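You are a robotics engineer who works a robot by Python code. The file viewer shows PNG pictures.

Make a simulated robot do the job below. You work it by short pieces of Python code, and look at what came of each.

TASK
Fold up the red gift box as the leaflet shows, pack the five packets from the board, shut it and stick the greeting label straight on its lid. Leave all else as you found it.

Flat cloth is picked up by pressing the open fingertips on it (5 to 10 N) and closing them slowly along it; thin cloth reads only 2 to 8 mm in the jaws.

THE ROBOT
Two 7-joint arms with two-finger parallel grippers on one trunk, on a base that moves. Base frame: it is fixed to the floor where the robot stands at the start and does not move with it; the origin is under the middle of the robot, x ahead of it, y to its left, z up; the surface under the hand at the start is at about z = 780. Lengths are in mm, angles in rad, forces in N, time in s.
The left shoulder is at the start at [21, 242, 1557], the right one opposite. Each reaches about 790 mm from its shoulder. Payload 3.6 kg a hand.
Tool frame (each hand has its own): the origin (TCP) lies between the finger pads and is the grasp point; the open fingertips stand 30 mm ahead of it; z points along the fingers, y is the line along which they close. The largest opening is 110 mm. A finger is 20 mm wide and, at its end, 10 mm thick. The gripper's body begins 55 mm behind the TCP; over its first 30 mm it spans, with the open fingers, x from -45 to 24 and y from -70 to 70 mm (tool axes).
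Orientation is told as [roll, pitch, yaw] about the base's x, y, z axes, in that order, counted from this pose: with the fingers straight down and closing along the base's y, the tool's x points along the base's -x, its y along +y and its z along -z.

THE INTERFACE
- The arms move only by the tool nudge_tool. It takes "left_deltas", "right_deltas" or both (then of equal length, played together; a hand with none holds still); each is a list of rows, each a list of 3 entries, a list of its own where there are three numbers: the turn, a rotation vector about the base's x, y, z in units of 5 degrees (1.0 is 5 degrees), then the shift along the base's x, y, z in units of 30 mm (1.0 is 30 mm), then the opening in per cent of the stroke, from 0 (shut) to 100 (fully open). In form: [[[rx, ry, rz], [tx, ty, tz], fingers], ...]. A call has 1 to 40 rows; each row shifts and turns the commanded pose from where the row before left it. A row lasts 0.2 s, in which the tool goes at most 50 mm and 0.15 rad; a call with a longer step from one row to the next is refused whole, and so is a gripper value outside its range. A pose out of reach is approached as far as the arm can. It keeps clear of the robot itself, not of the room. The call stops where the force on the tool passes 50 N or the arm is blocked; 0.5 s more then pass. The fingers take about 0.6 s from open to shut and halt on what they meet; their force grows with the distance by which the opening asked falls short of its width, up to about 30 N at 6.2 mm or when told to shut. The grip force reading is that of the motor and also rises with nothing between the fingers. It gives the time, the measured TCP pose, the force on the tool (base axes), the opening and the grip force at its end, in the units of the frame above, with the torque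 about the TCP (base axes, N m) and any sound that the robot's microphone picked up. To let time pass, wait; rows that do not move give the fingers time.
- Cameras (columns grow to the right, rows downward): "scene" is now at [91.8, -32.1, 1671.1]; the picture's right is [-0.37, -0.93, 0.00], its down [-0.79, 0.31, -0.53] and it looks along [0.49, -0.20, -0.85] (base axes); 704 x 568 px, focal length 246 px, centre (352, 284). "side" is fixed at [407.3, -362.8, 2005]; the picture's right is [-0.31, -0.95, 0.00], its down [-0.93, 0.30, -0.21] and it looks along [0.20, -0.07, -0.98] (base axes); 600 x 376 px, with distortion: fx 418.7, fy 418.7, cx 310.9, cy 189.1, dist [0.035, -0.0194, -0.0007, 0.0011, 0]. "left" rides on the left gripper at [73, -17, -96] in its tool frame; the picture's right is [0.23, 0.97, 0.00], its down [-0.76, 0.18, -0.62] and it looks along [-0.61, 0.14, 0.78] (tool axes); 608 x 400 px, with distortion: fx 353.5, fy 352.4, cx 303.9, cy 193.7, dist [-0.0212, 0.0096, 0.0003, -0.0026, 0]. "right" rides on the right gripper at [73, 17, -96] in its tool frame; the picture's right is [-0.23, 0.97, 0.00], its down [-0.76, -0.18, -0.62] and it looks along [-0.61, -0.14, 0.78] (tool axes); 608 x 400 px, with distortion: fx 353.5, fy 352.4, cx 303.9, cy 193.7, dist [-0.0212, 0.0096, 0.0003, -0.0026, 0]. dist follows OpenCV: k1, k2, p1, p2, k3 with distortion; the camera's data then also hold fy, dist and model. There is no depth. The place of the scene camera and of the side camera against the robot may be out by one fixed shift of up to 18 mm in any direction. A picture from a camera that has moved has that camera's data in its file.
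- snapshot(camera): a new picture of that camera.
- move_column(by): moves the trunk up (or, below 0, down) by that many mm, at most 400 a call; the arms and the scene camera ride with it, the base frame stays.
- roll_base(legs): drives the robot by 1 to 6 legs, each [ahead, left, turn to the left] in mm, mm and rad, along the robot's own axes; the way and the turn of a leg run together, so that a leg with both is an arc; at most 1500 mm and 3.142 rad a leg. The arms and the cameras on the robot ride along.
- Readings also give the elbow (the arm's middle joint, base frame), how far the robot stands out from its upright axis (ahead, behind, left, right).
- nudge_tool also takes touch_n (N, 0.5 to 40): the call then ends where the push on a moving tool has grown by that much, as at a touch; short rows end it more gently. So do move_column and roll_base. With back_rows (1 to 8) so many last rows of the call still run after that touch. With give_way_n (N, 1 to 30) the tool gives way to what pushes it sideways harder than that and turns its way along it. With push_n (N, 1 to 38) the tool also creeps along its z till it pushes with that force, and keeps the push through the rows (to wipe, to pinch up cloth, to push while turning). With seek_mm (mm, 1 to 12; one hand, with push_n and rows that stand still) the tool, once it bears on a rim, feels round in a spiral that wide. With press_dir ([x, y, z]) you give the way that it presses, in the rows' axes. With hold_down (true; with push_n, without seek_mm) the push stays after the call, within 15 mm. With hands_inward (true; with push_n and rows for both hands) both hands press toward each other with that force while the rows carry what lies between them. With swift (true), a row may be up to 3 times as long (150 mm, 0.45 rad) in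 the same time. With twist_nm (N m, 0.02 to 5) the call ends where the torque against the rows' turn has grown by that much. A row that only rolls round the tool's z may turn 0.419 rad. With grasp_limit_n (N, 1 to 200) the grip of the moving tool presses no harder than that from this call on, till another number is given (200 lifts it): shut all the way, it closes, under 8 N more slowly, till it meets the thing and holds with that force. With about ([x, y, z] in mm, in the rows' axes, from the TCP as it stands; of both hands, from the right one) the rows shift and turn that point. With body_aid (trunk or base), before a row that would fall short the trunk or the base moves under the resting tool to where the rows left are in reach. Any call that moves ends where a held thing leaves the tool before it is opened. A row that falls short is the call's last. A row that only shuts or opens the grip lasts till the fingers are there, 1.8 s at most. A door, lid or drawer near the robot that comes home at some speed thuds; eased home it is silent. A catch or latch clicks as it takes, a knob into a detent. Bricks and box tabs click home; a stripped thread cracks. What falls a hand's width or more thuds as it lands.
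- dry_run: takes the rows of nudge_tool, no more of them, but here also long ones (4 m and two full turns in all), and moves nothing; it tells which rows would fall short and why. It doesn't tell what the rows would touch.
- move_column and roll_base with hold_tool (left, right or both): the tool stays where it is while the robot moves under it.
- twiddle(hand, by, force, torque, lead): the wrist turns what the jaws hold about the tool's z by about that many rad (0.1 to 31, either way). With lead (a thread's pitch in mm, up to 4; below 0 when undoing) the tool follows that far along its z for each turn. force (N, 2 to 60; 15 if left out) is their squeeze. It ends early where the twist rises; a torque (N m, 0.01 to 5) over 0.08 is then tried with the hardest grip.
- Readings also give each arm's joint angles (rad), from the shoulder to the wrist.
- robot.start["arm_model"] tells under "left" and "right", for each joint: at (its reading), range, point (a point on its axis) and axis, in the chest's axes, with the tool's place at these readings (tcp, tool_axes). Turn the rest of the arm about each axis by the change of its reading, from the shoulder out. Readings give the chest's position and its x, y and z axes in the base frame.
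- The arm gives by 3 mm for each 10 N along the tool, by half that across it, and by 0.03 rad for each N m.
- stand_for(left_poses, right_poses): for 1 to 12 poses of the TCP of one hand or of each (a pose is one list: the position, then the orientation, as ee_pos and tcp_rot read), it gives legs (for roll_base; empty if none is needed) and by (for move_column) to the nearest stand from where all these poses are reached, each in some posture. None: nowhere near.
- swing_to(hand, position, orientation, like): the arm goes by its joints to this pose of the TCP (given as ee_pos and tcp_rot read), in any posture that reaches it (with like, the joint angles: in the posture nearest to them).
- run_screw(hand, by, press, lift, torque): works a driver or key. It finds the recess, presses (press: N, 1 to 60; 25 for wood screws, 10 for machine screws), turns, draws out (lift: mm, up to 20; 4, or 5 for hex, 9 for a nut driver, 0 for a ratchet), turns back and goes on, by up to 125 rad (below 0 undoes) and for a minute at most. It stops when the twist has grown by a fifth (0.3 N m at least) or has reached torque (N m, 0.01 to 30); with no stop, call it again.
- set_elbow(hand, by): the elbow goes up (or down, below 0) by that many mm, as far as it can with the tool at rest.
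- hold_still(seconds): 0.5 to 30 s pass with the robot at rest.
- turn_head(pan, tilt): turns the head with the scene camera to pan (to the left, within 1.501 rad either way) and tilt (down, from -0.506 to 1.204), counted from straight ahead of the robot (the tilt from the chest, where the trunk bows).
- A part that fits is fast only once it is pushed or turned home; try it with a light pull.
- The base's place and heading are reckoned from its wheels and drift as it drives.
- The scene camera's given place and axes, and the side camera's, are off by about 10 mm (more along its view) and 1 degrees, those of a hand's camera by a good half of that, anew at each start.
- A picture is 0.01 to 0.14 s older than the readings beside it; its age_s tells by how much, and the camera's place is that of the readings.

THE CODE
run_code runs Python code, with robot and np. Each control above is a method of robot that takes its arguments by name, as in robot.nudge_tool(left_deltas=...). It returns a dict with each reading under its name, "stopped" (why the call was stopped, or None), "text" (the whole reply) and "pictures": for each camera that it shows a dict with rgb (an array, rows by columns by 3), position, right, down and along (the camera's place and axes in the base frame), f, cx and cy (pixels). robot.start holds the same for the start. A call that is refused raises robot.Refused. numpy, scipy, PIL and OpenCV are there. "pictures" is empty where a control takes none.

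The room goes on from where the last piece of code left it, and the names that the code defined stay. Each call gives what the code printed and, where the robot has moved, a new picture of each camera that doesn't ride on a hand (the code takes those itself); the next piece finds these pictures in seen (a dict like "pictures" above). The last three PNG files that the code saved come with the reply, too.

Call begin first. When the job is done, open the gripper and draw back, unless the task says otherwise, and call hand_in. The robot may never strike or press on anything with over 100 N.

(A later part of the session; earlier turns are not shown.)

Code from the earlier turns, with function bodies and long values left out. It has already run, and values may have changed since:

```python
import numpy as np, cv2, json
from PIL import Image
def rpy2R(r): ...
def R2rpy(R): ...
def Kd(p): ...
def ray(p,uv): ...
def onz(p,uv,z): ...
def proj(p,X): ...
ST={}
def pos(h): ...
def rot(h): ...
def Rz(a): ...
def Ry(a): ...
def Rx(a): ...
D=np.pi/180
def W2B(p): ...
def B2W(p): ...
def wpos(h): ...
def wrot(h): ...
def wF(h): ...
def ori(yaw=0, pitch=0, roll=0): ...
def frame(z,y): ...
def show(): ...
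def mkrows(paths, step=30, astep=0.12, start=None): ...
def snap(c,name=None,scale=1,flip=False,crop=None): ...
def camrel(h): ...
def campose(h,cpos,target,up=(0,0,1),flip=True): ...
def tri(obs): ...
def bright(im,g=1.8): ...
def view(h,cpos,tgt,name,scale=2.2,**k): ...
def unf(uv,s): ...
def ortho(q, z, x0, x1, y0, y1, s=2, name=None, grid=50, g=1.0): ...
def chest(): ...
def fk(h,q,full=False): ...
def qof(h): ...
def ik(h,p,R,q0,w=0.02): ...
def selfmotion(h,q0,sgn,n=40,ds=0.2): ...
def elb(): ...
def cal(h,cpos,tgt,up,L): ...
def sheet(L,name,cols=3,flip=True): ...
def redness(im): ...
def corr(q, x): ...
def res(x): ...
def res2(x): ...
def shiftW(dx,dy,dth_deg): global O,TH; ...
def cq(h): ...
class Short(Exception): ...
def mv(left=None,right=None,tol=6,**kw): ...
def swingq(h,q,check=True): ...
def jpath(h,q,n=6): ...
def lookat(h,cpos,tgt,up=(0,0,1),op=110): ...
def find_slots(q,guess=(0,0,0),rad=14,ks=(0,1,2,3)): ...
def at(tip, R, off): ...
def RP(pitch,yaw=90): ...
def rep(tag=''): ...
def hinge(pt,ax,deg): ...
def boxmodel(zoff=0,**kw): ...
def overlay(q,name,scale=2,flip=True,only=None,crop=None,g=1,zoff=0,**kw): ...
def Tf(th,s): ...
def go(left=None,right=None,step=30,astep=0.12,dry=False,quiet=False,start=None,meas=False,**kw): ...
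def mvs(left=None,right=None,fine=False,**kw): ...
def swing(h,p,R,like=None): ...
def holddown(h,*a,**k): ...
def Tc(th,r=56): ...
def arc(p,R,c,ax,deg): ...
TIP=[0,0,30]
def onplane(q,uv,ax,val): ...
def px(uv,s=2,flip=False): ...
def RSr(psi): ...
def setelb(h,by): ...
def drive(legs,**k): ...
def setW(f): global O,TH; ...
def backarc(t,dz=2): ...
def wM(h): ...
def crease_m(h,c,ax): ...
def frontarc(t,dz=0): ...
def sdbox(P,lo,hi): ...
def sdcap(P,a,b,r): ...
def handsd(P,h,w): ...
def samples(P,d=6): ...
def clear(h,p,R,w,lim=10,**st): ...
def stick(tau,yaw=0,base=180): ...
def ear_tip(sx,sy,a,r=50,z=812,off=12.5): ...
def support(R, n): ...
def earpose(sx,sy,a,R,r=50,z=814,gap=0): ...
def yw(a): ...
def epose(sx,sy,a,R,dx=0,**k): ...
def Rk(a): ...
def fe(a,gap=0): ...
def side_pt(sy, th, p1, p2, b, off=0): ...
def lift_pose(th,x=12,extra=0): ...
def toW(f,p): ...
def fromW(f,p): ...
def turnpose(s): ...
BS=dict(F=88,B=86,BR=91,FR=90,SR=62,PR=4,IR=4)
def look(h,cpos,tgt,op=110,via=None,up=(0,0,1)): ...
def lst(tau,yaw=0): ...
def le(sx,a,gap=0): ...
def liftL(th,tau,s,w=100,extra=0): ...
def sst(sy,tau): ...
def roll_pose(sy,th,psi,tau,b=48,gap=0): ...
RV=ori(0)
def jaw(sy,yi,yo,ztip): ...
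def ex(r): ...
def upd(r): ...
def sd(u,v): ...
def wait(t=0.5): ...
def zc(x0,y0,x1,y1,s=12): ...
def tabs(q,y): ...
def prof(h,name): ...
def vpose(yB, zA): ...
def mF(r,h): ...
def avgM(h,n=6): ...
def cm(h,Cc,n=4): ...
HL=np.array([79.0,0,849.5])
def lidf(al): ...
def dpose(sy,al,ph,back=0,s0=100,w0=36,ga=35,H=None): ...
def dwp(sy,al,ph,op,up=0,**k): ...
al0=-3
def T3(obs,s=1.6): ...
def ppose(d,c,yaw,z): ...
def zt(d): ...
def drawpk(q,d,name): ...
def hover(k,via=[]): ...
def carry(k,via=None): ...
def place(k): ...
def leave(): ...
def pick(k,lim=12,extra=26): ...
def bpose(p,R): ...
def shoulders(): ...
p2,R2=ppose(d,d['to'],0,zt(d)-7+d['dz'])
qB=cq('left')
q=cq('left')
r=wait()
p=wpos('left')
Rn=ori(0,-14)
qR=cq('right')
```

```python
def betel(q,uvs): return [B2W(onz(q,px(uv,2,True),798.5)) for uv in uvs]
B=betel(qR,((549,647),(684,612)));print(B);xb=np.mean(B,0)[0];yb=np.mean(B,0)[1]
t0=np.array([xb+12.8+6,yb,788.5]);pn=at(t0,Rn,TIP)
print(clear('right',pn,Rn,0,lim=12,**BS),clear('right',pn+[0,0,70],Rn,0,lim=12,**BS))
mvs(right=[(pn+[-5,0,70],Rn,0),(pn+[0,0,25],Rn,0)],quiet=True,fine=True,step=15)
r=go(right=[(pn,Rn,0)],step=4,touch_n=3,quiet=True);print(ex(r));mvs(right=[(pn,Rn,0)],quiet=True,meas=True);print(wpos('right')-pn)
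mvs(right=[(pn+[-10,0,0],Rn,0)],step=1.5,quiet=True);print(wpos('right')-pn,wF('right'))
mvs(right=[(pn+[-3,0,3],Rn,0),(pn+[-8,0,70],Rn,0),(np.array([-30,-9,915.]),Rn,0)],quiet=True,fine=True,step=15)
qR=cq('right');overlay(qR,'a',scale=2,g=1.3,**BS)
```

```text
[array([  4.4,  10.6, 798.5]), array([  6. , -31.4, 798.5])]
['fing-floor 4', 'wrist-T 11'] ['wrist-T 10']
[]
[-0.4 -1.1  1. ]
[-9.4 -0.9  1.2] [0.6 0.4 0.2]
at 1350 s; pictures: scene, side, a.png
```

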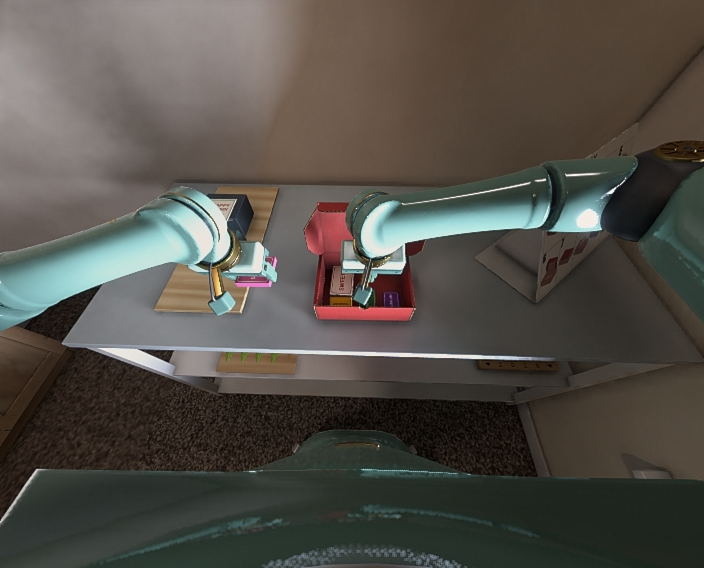

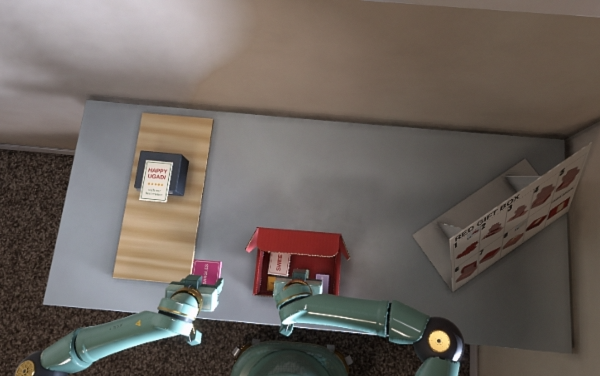

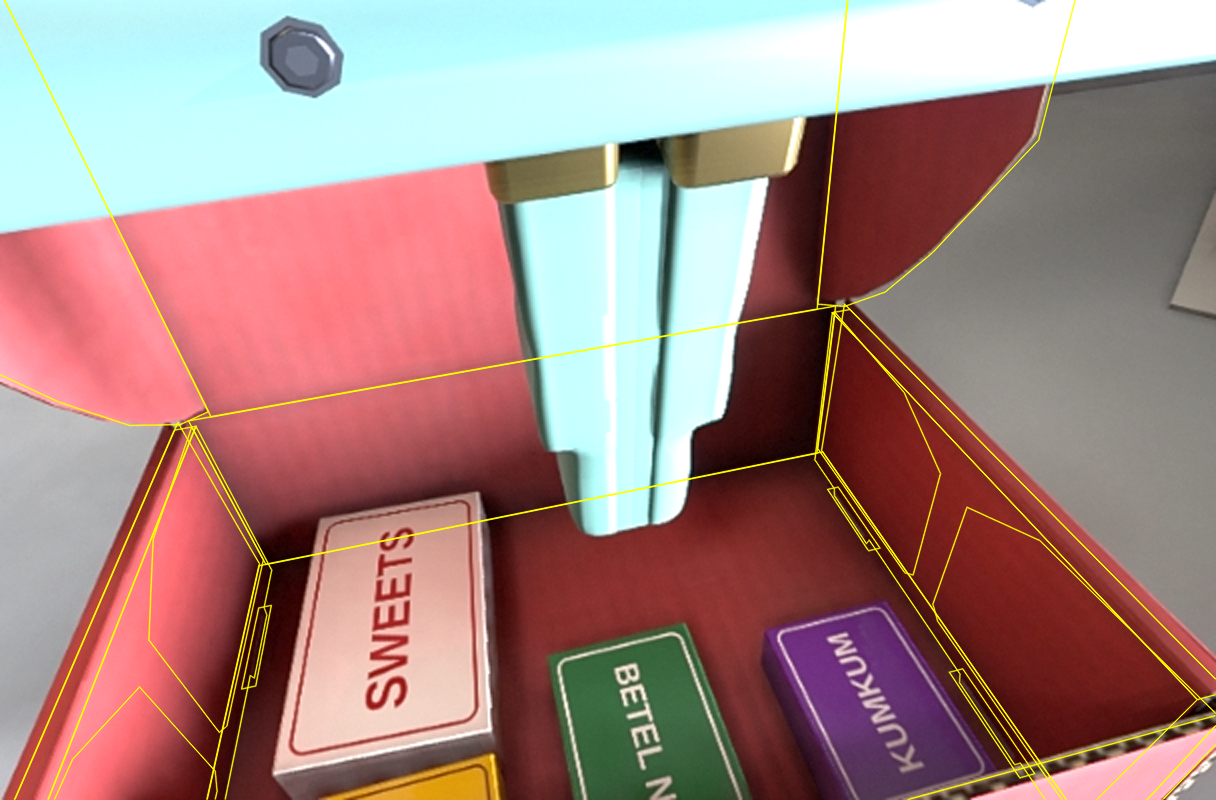

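```python
print(betel(qR,((549,656),(687,623))))
mvs(right=[(np.array([-70,-150,960.]),Rn,0),(np.array([-90,-290,1010.]),ori(20,-10),0)],quiet=True)
mvs(left=[(np.array([-45,p2[1],920.]),R2,0),(p2+[-4,0,85],R2,0),(p2+[0.5,0,26],R2,0)],quiet=True,step=20,fine=True,meas=True);print(wpos('left')-p2)
r=go(left=[(p2+[0.5,0,-5],R2,0)],step=1.5,touch_n=2.5,quiet=True);r=wait();p=wpos('left');print('down at',p-p2,mF(r,'left'))
overlay(cq('left'),'a',scale=1.5,g=1.3,only=['no'])
if p[2]-p2[2]<3:
    w=76;go(left=[(p,R2,w)],quiet=True,meas=True);wait(.8);print('open',ST['left_opening'],wF('left'))
    mvs(left=[(p+[0,0,30],R2,w),(p+[-10,0,85],R2,w),(np.array([-45,-20,925.]),ori(0,-8),w)],quiet=True,step=12)
    overlay(cq('left'),'b',scale=2,g=1.3,only=['no'])
```

```text
[array([  0.5,  10.8, 798.5]), array([  1.1, -31.3, 798.5])]
[ 0.3 -0.9 24.8]
down at [ 1.4 -0.9 -0.5] [ 0.1  0.2 -0.4]
open 76.6 [ 0.1 -0.6  0.9]
at 1368 s; pictures: scene, side, a.png, b.png
```

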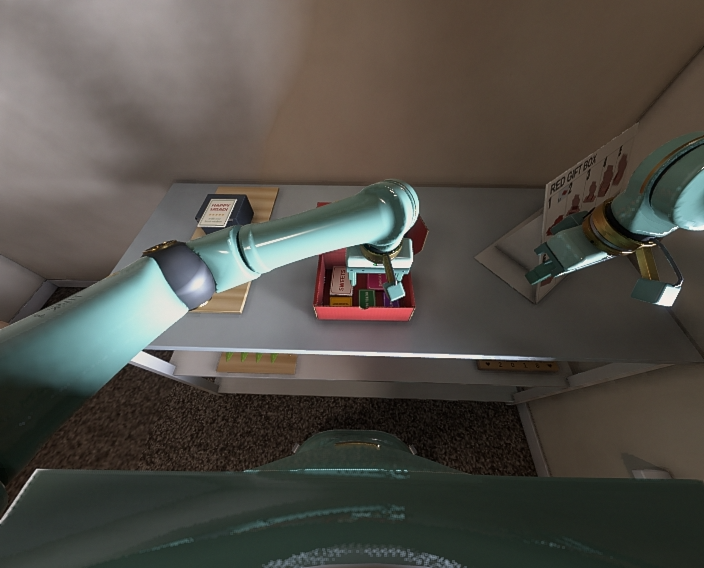

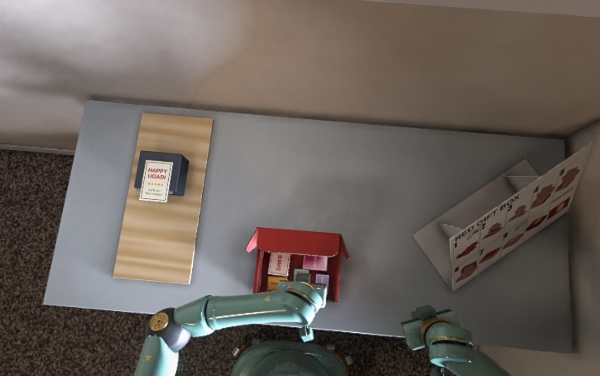

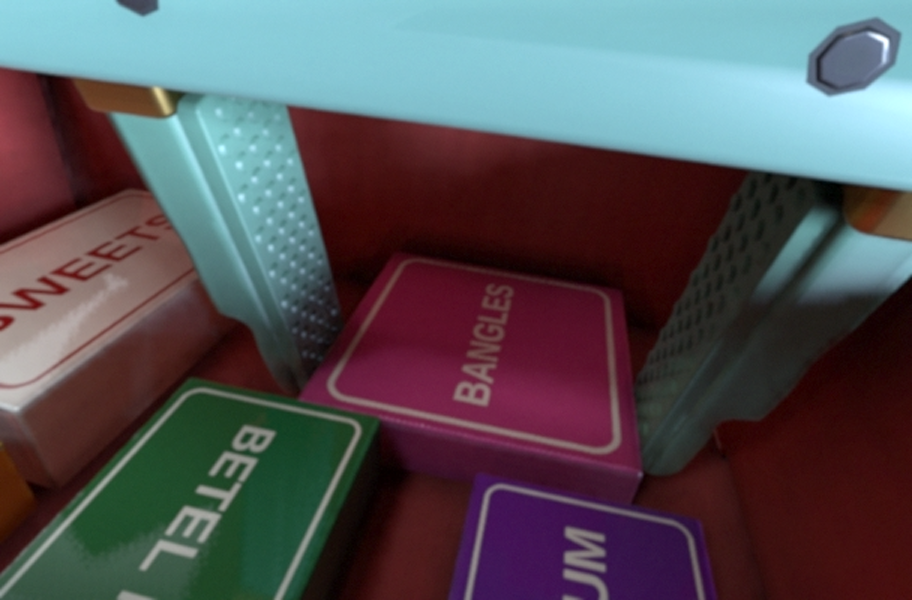

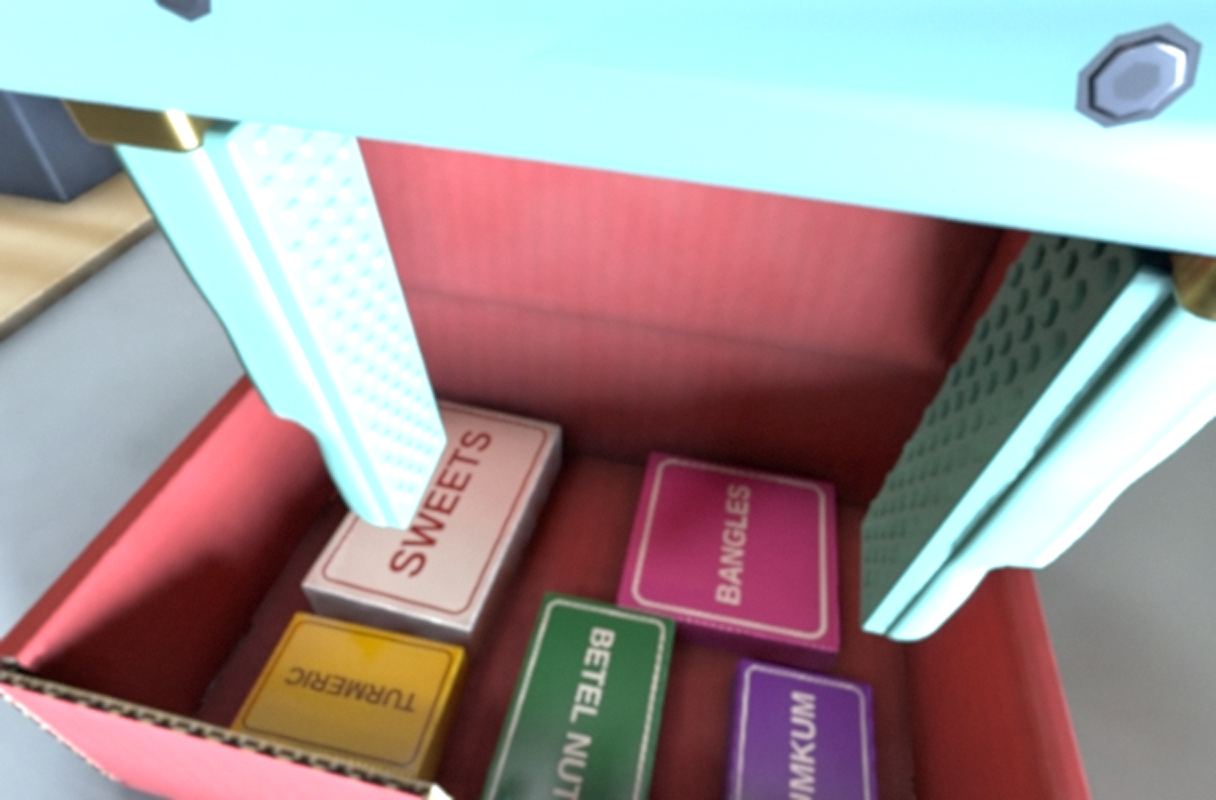

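```python
mvs(left=[(np.array([-55,130,940.]),ori(0,-8),0)],quiet=True)
mvs(right=[(np.array([-60,-160,950.]),ori(60),100),(np.array([-54,-60,905.]),ori(90),100)],quiet=True,fine=True)
qR=cq('right');overlay(qR,'a',scale=2,g=1.4,only=['no']);overlay(qR,'b',scale=2,g=1.4,**BS)
mvs(right=[(np.array([-45,-107,895.]),RV,0)],left=[(np.array([-45,107,895.]),RV,0)],quiet=True,fine=True)
for z in(884,881,878,875):
    go(left=[(np.array([-45,107,z]),RV,0)],right=[(np.array([-45,-107,z]),RV,0)],step=1.5,quiet=True);r=wait();print(z,wpos('left'),mF(r,'left'),wpos('right'),mF(r,'right'))
mvs(right=[(np.array([-45,-107,900.]),RV,0)],left=[(np.array([-45,107,900.]),RV,0)],quiet=True,step=5)
```

```text
884 [-46.4 106.9 884.3] [-0.2  0.  -0.2] [ -45.3 -106.   882.9] [-0.3 -0.2  0. ]
881 [-46.1 106.7 881.1] [-0.7 -1.1  2.7] [ -44.9 -108.   882. ] [1.  0.2 3.1]
878 [-46.1 106.7 880.8] [-0.5 -1.3  7.8] [ -44.9 -107.8  881.8] [ 1.1 -0.1  9.9]
875 [-46.3 106.8 880.8] [-0.4 -1.  14.6] [ -44.  -106.   880.8] [ 1.1  0.9 16.8]
at 1388 s; pictures: scene, side, a.png, b.png
```

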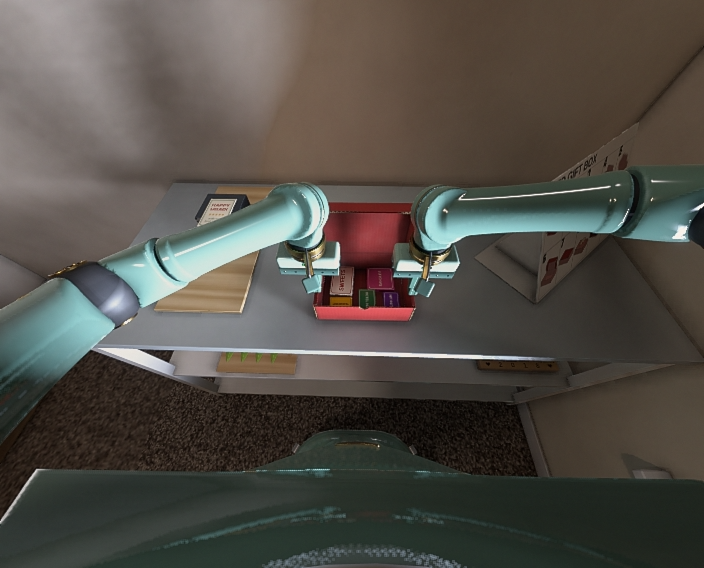

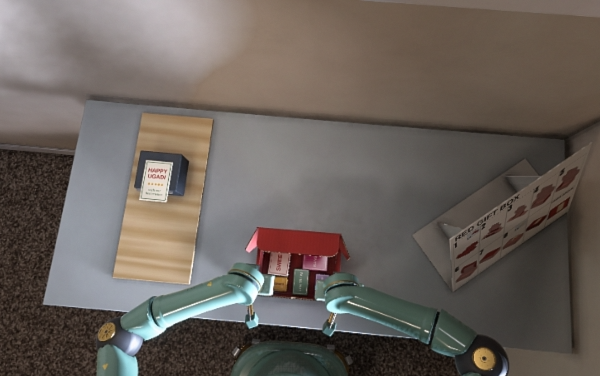

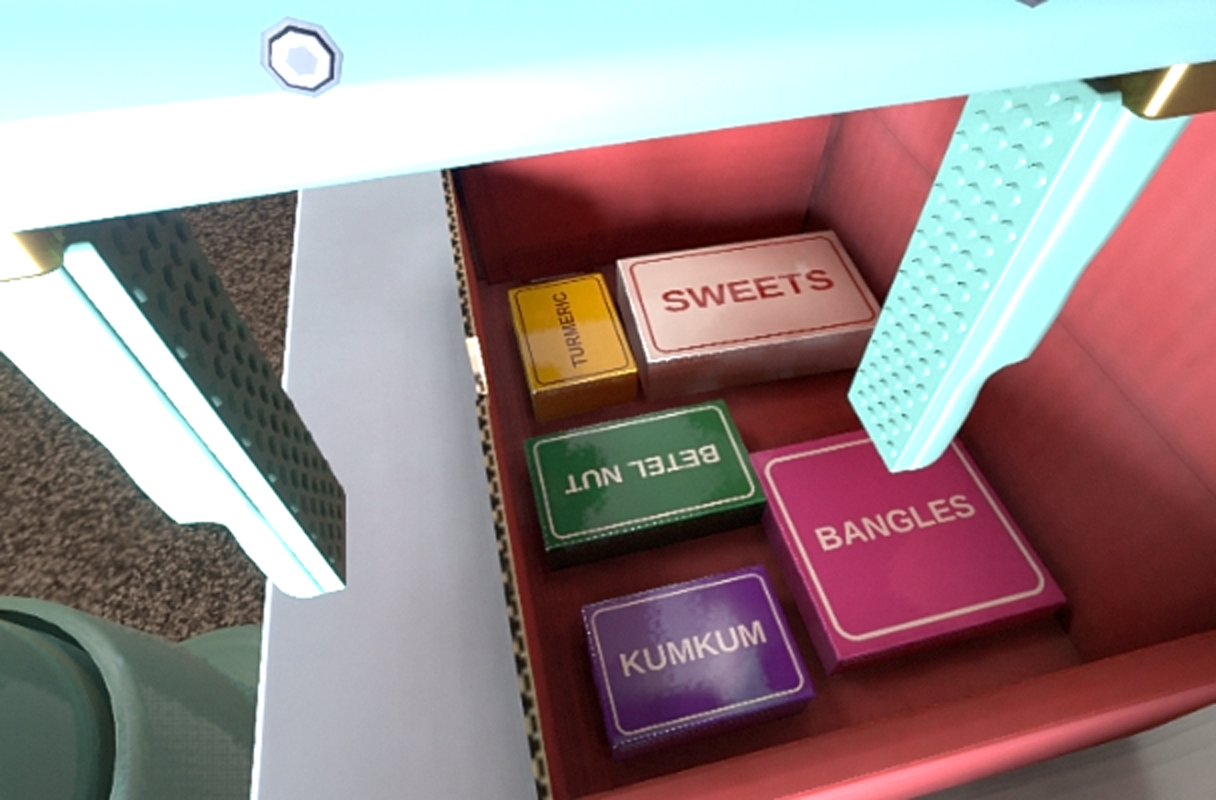

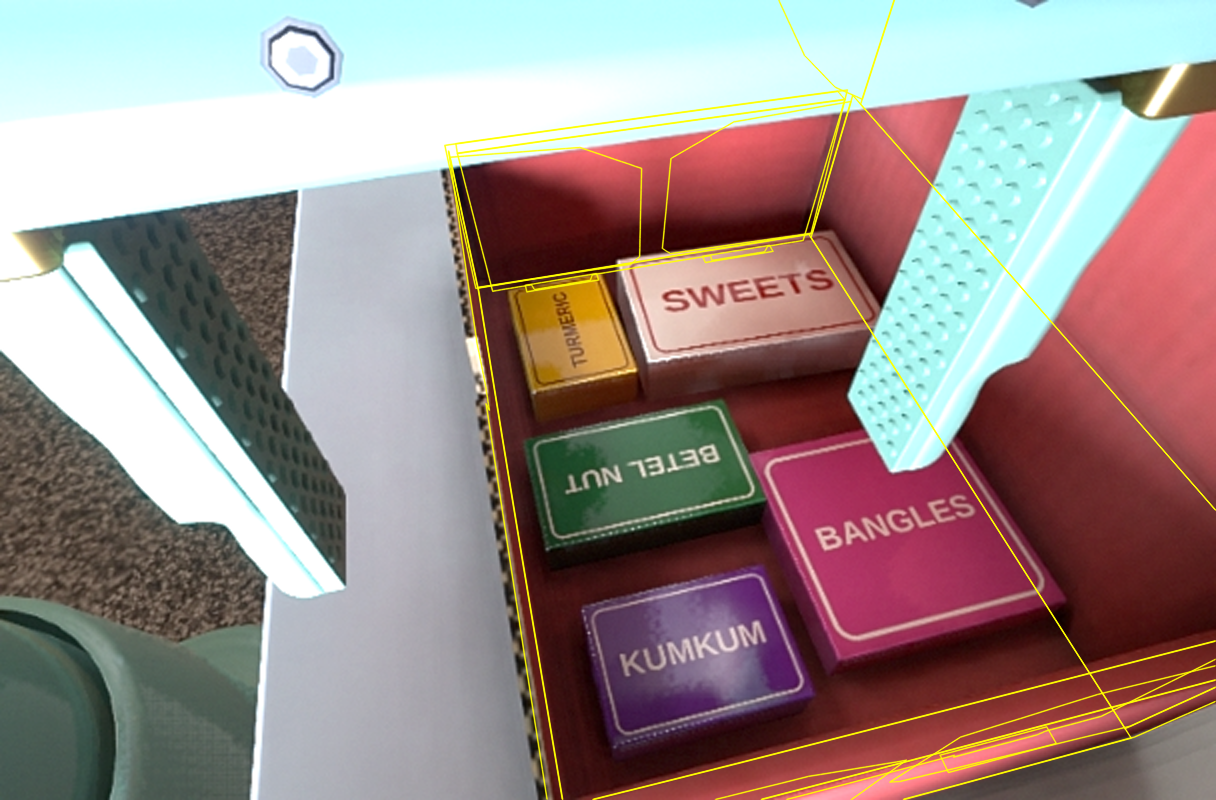

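```python
mvs(left=[(np.array([-50,150,950.]),ori(-20,-15),26),dwp(1,al0,64,26,back=60)],right=[(np.array([-50,-150,950.]),ori(20,-15),26),dwp(-1,al0,64,26,back=60)],quiet=True,fine=True,meas=True);elb()
qL=cq('left');qR=cq('right')
a=overlay(qL,None,g=1.2,scale=1.5,**BS);b=overlay(qR,None,g=1.2,scale=1.5,**BS);Image.fromarray(np.hstack([a,b])).save('a.png')
```

```text
left [0.89, 0.7, -0.85, 2.21, 1.2, -1.69, 1.18] [-243.3  442.3 1049.4]
right [1.6, 0.99, -1.7, 2.25, 1.09, -1.16, 1.39] [-223.8 -475.5 1195.5]
at 1392 s; pictures: scene, side, a.png
```

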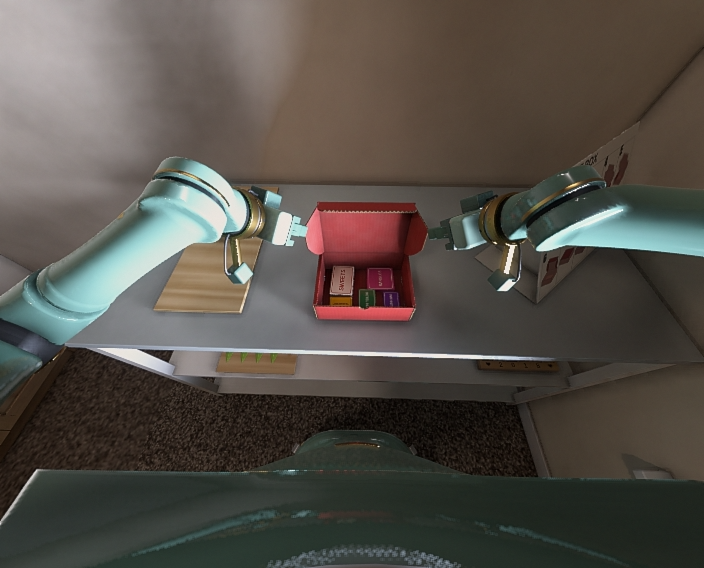

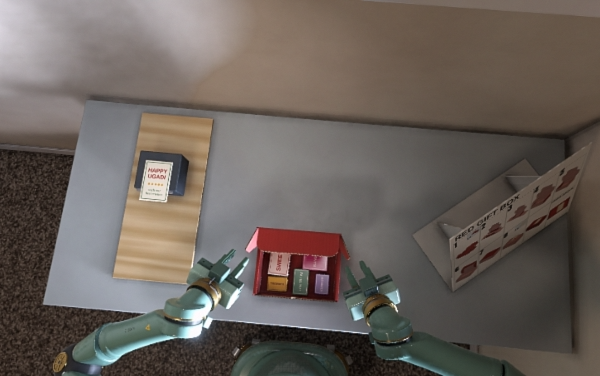

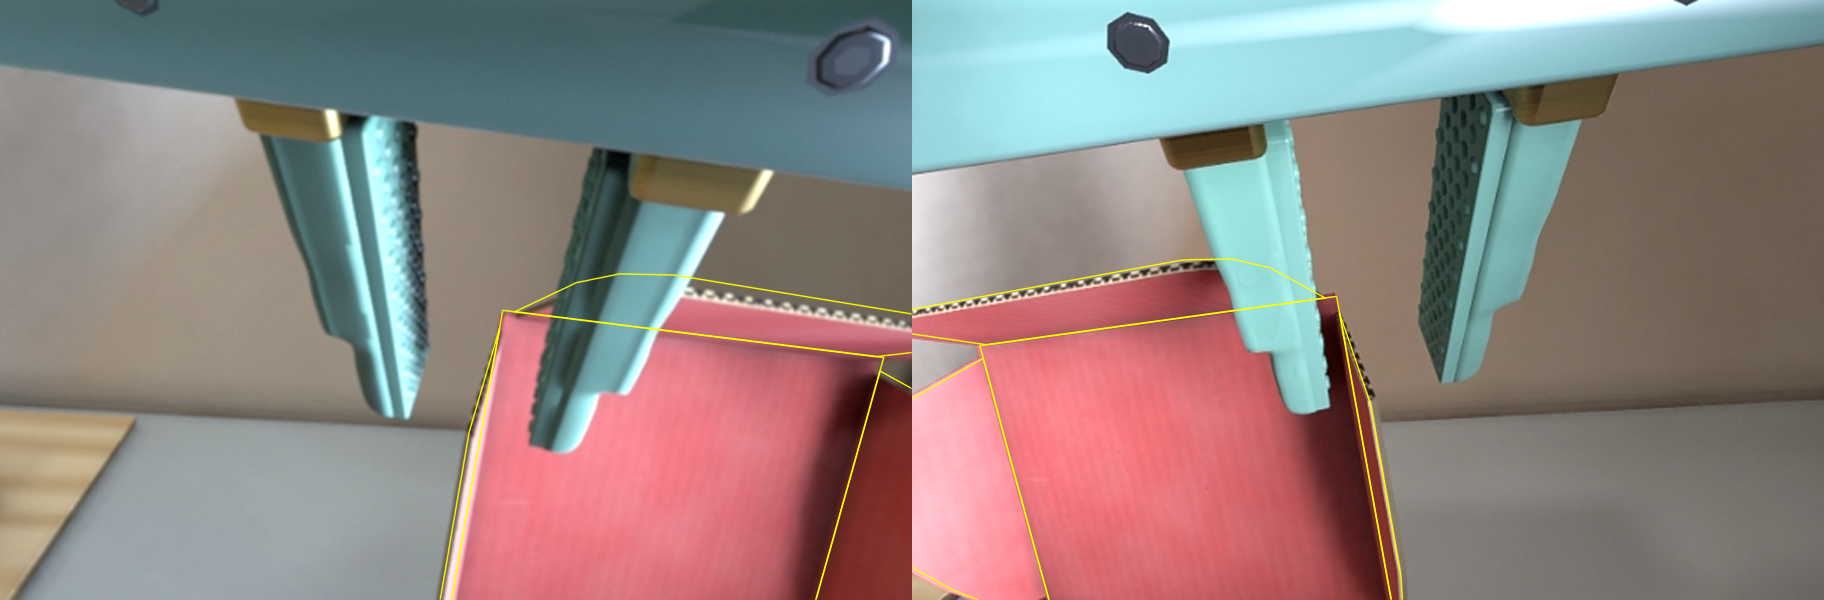

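```python
r=go(left=[dwp(1,al0,64,26)],right=[dwp(-1,al0,64,26)],step=8,touch_n=4,quiet=True);print(ex(r))
mvs(left=[dwp(1,al0,64,26)],right=[dwp(-1,al0,64,26)],meas=True,quiet=True,fine=True)
go(left=[dwp(1,al0,64,0)],right=[dwp(-1,al0,64,0)],quiet=True,grasp_limit_n=16);r=wait(1.2);show()
def both(seq):
    mv(left=[dwp(1,a,f,0) for a,f in seq],right=[dwp(-1,a,f,0) for a,f in seq],quiet=True);r=wait()
    print(seq[-1],mF(r,'left'),np.round(wM('left')*1000),mF(r,'right'),np.round(wM('right')*1000),ST['left_opening'],ST['right_opening'])
both([(al0,f) for f in np.linspace(64,94,8)[1:]])
both([(a,94) for a in np.linspace(al0,22,8)[1:]]);elb()
qL=cq('left');qR=cq('right');st=dict(BS,DL=94,DR=94,Lid=24)
overlay(qL,'a',g=1.3,**st);overlay(qR,'b',g=1.3,**st)
```

```text
[]
l [ 33.7 129.1 971.7] rpy [ -1.7 -42.5 -24.9] F [0.2 0.2 0.2] M [-0.06, -0.05, -0.01] op 2.7 gf 15.8
r [  32.4 -127.3  971.8] rpy [  1.7 -42.1  25. ] F [0.1 0.5 1. ] M [0.01, 0.1, 0.04] op 2.6 gf 15.2
stopped None t 1400.9
(-3, np.float64(94.0)) [ 0.6 -2.6 -0.6] [ -37.  159. -250.] [-0.5  3.1 -0.1] [ 44. -25. 260.] 2.7 2.6
(np.float64(22.0), 94) [ 0.7 -3.7 -0.2] [  94.    9. -260.] [-0.1  4.   0.6] [-54. 173. 350.] 2.7 2.7
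left [0.68, 0.45, -1.26, 2.09, 0.12, -1.84, 1.92] [-269.9  364.8  974.9]
right [1.25, 0.56, -1.88, 2.16, 0.52, -2.06, 2.58] [-172.  -369.6 1095.5]
at 1406 s; pictures: scene, side, a.png, b.png
```

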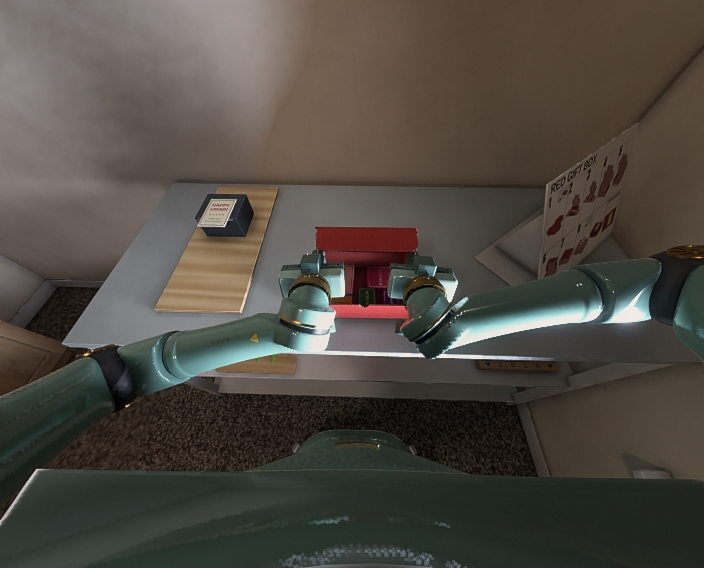

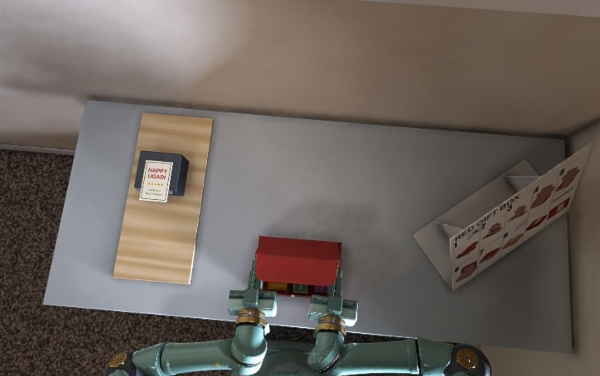

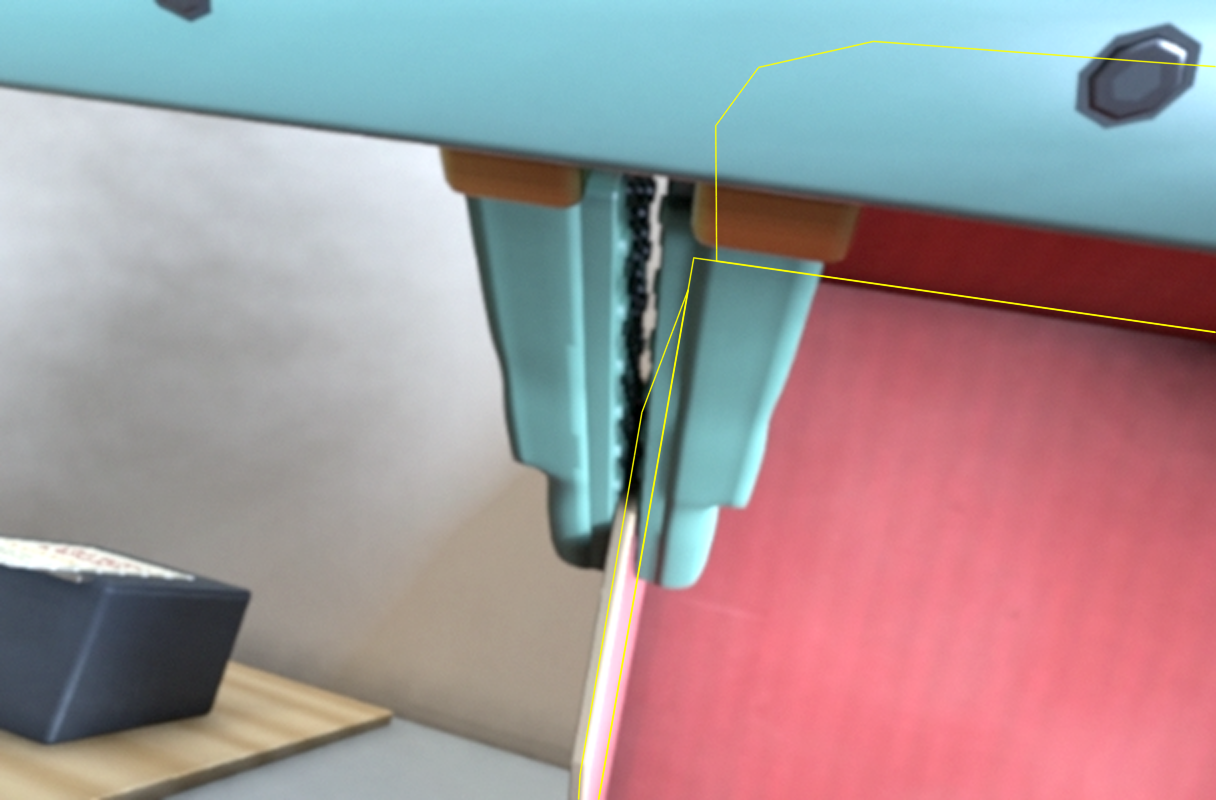

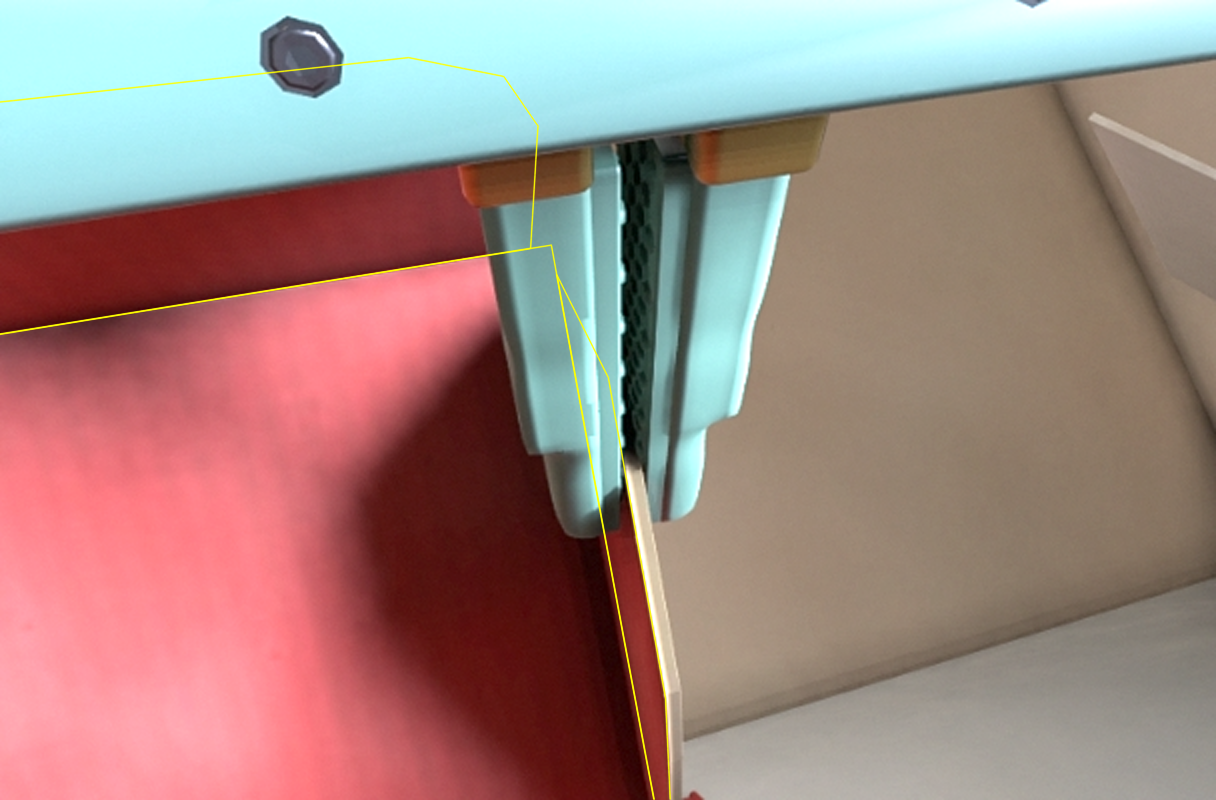

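```python
def dwp2(sy,a,f,op,**k):
    p,R,o=dwp(sy,a,f,op,**k);return (p+np.array([0,-sy*1.3,0]),R,o)
def both(seq):
    mv(left=[dwp2(1,a,f,0) for a,f in seq],right=[dwp2(-1,a,f,0) for a,f in seq],quiet=True);r=wait()
    print(seq[-1],mF(r,'left'),np.round(wM('left')*1000),mF(r,'right'),np.round(wM('right')*1000),ST['left_opening'],ST['right_opening'])
    return max(abs(mF(r,'left')[2]),abs(mF(r,'right')[2]))
for a0,a1 in((22,27),(27,32),(32,38),(38,44)):
    if both([(a,94) for a in np.linspace(a0,a1,4)[1:]])>5: break
elb()
qL=cq('left');qR=cq('right');st=dict(BS,DL=94,DR=94,Lid=a1+2)
overlay(qL,'a',g=1.3,only=['no']);overlay(qR,'b',g=1.3,only=['no'])
qs=cq('scene');Image.fromarray(cv2.resize(bright(np.ascontiguousarray(qs['rgb'][200:360,260:470]),1.3),None,fx=5,fy=5,interpolation=cv2.INTER_CUBIC)).save('c.png')
```

```text
(np.float64(27.0), 94) [ 1.  -1.4 -0. ] [138. -16. -80.] [-0.3  1.8  1.5] [ 13. 169. 220.] 2.6 2.4
(np.float64(32.0), 94) [ 0.3 -0.1  0.1] [120. -24. -40.] [ 1.3 -0.5  1.8] [-38. -38.  40.] 2.6 2.4
(np.float64(38.0), 94) [-0.2  0.8 -0. ] [ 45. -78.  40.] [ 0.6 -1.9  3.5] [ 16. 138.  20.] 2.6 2.4
(np.float64(44.0), 94) [0.4 0.1 0.1] [ 69. -57.  10.] [ 0.3 -0.2  3. ] [-43. 123. 100.] 2.6 2.4
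left [0.6, 0.45, -1.5, 1.85, -0.51, -1.77, 2.28] [-297.8  365.1  959.3]
right [0.9, 0.52, -1.87, 1.91, -0.14, -2.12, 2.67] [-228. -358. 1011.]
at 1411 s; pictures: scene, side, a.png, b.png, c.png
```

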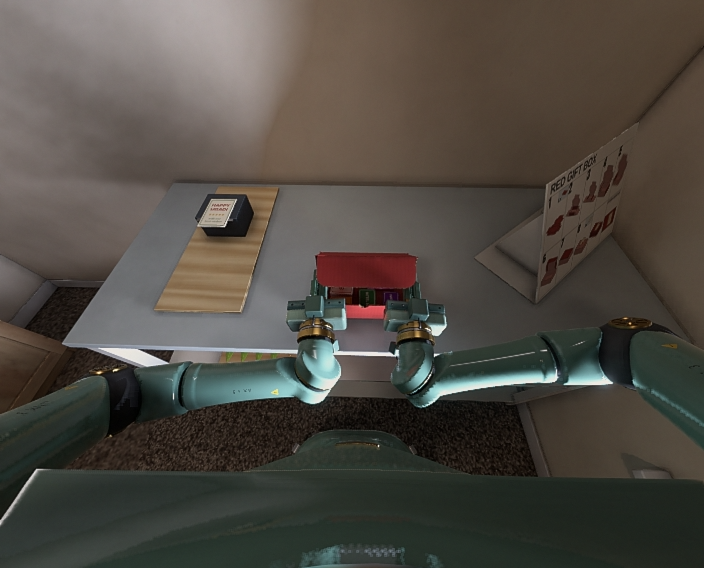

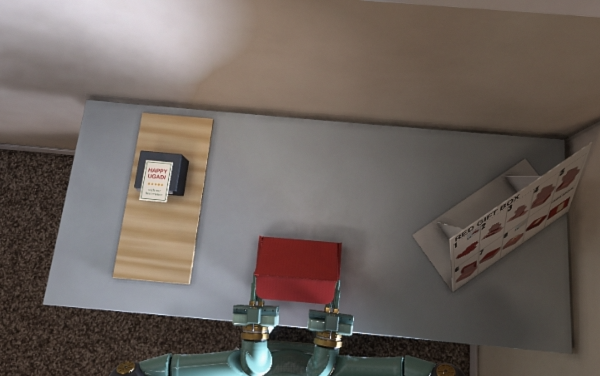

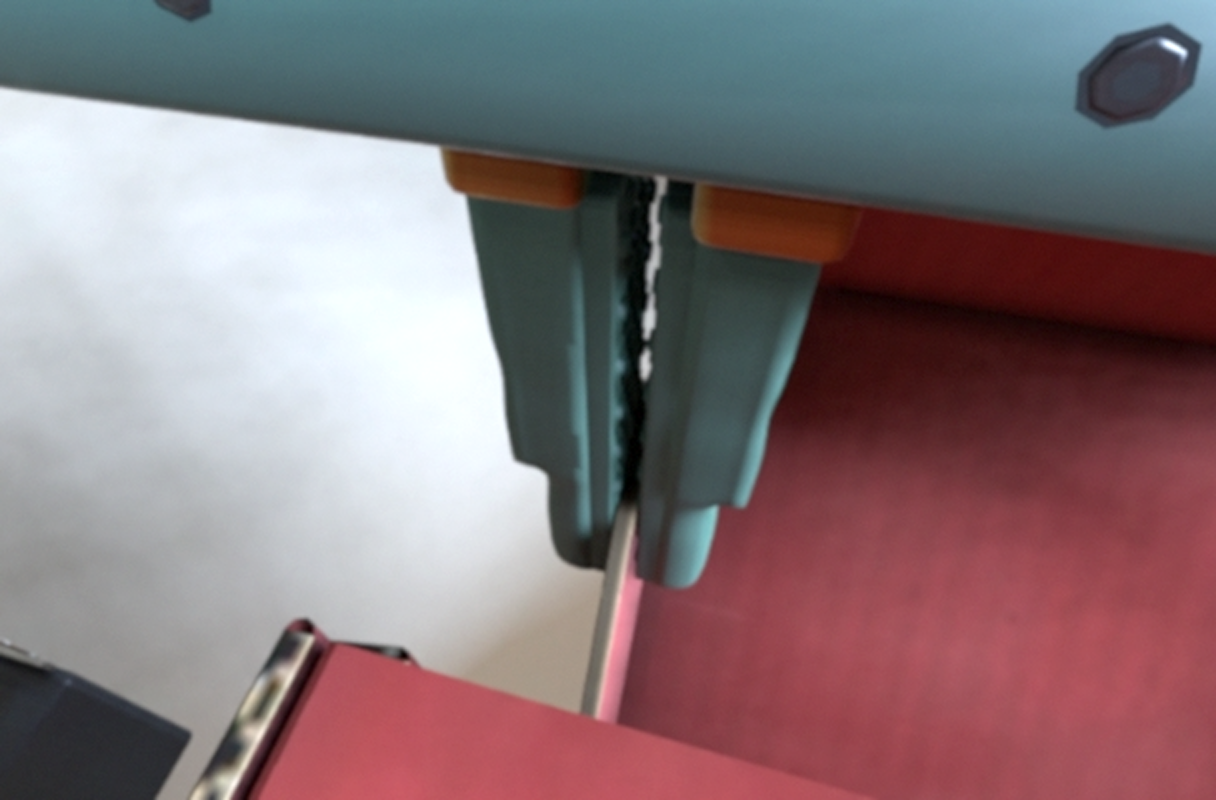

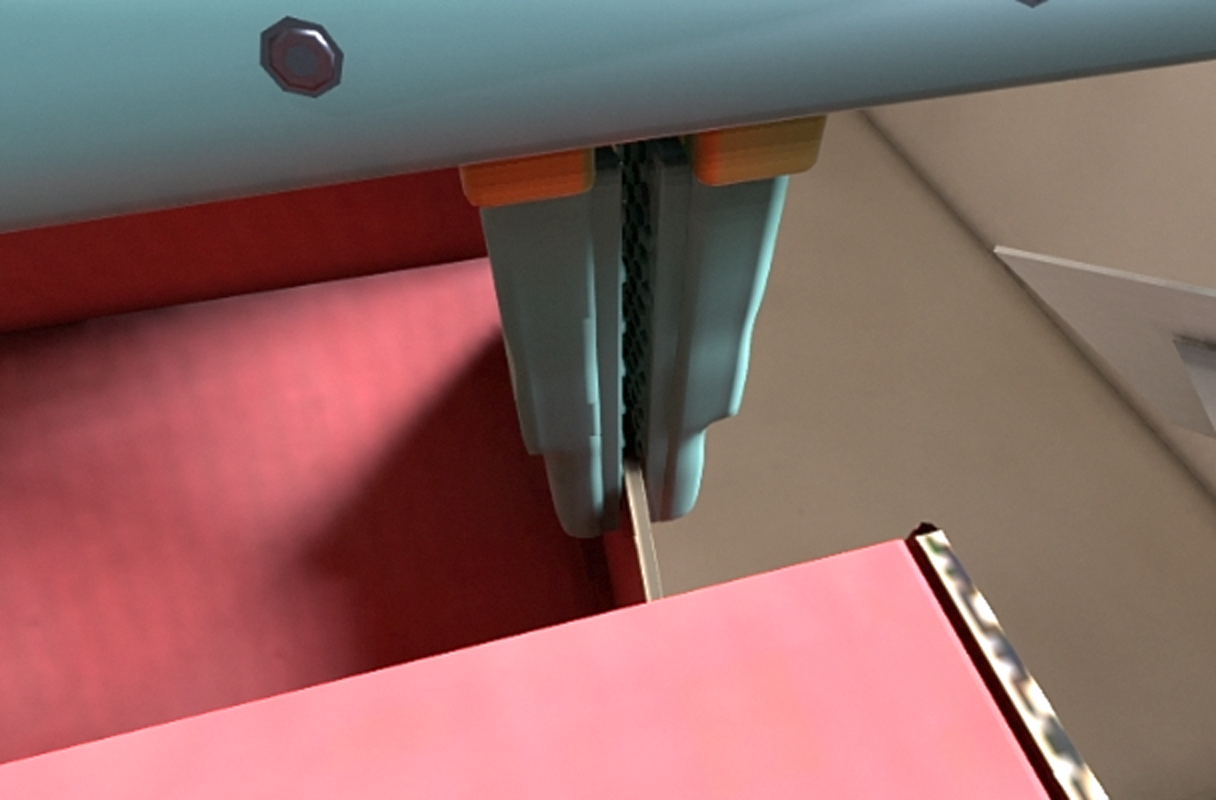

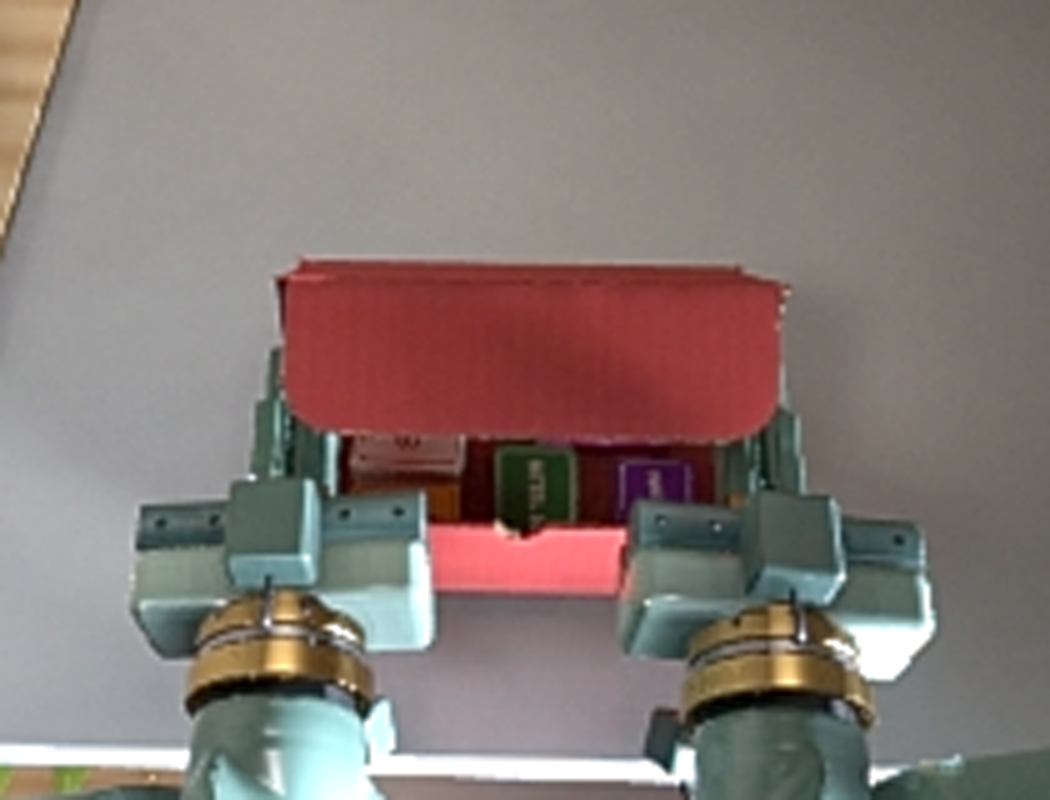

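```python
go(right=[dwp2(-1,44,92,0)],quiet=True,step=2);go(right=[dwp2(-1,44,90,16)],quiet=True,grasp_limit_n=200);r=wait(.8);print(mF(r,'left'),mF(r,'right'))
qR=cq('right');overlay(qR,'a',g=1.3,only=['no'])
mvs(right=[dwp2(-1,44,90,16,back=45)],quiet=True,step=10)
BS.update(Lid=46,DL=90,DR=90)
def lidz(al,x): return HL[2]+(HL[0]-x)/np.tan(al*D)+1.25/np.sin(al*D)
xp=-12;yp=-45
def prs(al,up=0): return (np.array([xp+10,yp,lidz(al,xp)+30+up]),RV,0)
path=[(np.array([-120,-170,930.]),ori(0,-70),16),(np.array([-70,-170,1010.]),ori(0,-30),16),prs(44,45),prs(44,8)]
for p,R,w in path: print(clear('right',p,R,w,**BS))
mvs(right=path,quiet=True,fine=True,step=25);show();elb()
qR=cq('right');overlay(qR,'b',g=1.3,**BS)
```

```text
[1.1 0.5 0.1] [ 0.1 -0.  -0.2]
[]
[]
[]
['fing-Lid 5']
['right hand out of reach, approached as far as the arm can: row 6 (row 6: joint 4 at its end (1 is at the shoulder); short by 16.0 mm and 0.122 rad)']
l [-47.3  98.3 895.8] rpy [-65.9 -87.   68.9] F [-0.7  0.8 -0.5] M [0.1, 0.11, 0.0] op 2.6 gf 15.7
r [-114.2 -172.1  945.5] rpy [ -0.  -63.5   0.1] F [ 0.3  0.5 -0.5] M [0.01, 0.0, 0.0] op 15.4 gf 0.1
stopped None t 1417.1
left [0.6, 0.45, -1.5, 1.85, -0.5, -1.77, 2.28] [-295.3  364.6  962. ]
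right [1.01, 0.91, -1.84, 2.51, 0.26, -2.04, 2.41] [-258.7 -456.3 1077. ]
Traceback (most recent call last):
  File "code186", line 10, in <module>
    mvs(right=path,quiet=True,fine=True,step=25);show();elb()
    ~~~^^^^^^^^^^^^^^^^^^^^^^^^^^^^^^^^^^^^^^^^^
  File "code41", line 27, in mvs
    r=mv(left=left,right=right,quiet=True,**kw)
  File "code28", line 8, in mv
    if bad: show();elb();raise Short(str(bad))
                         ^^^^^^^^^^^^^^^^^^^^^
Short: ['right hand out of reach, approached as far as the arm can: row 6 (row 6: joint 4 at its end (1 is at the shoulder); short by 16.0 mm and 0.122 rad)']
at 1417 s; pictures: scene, side, a.png
```

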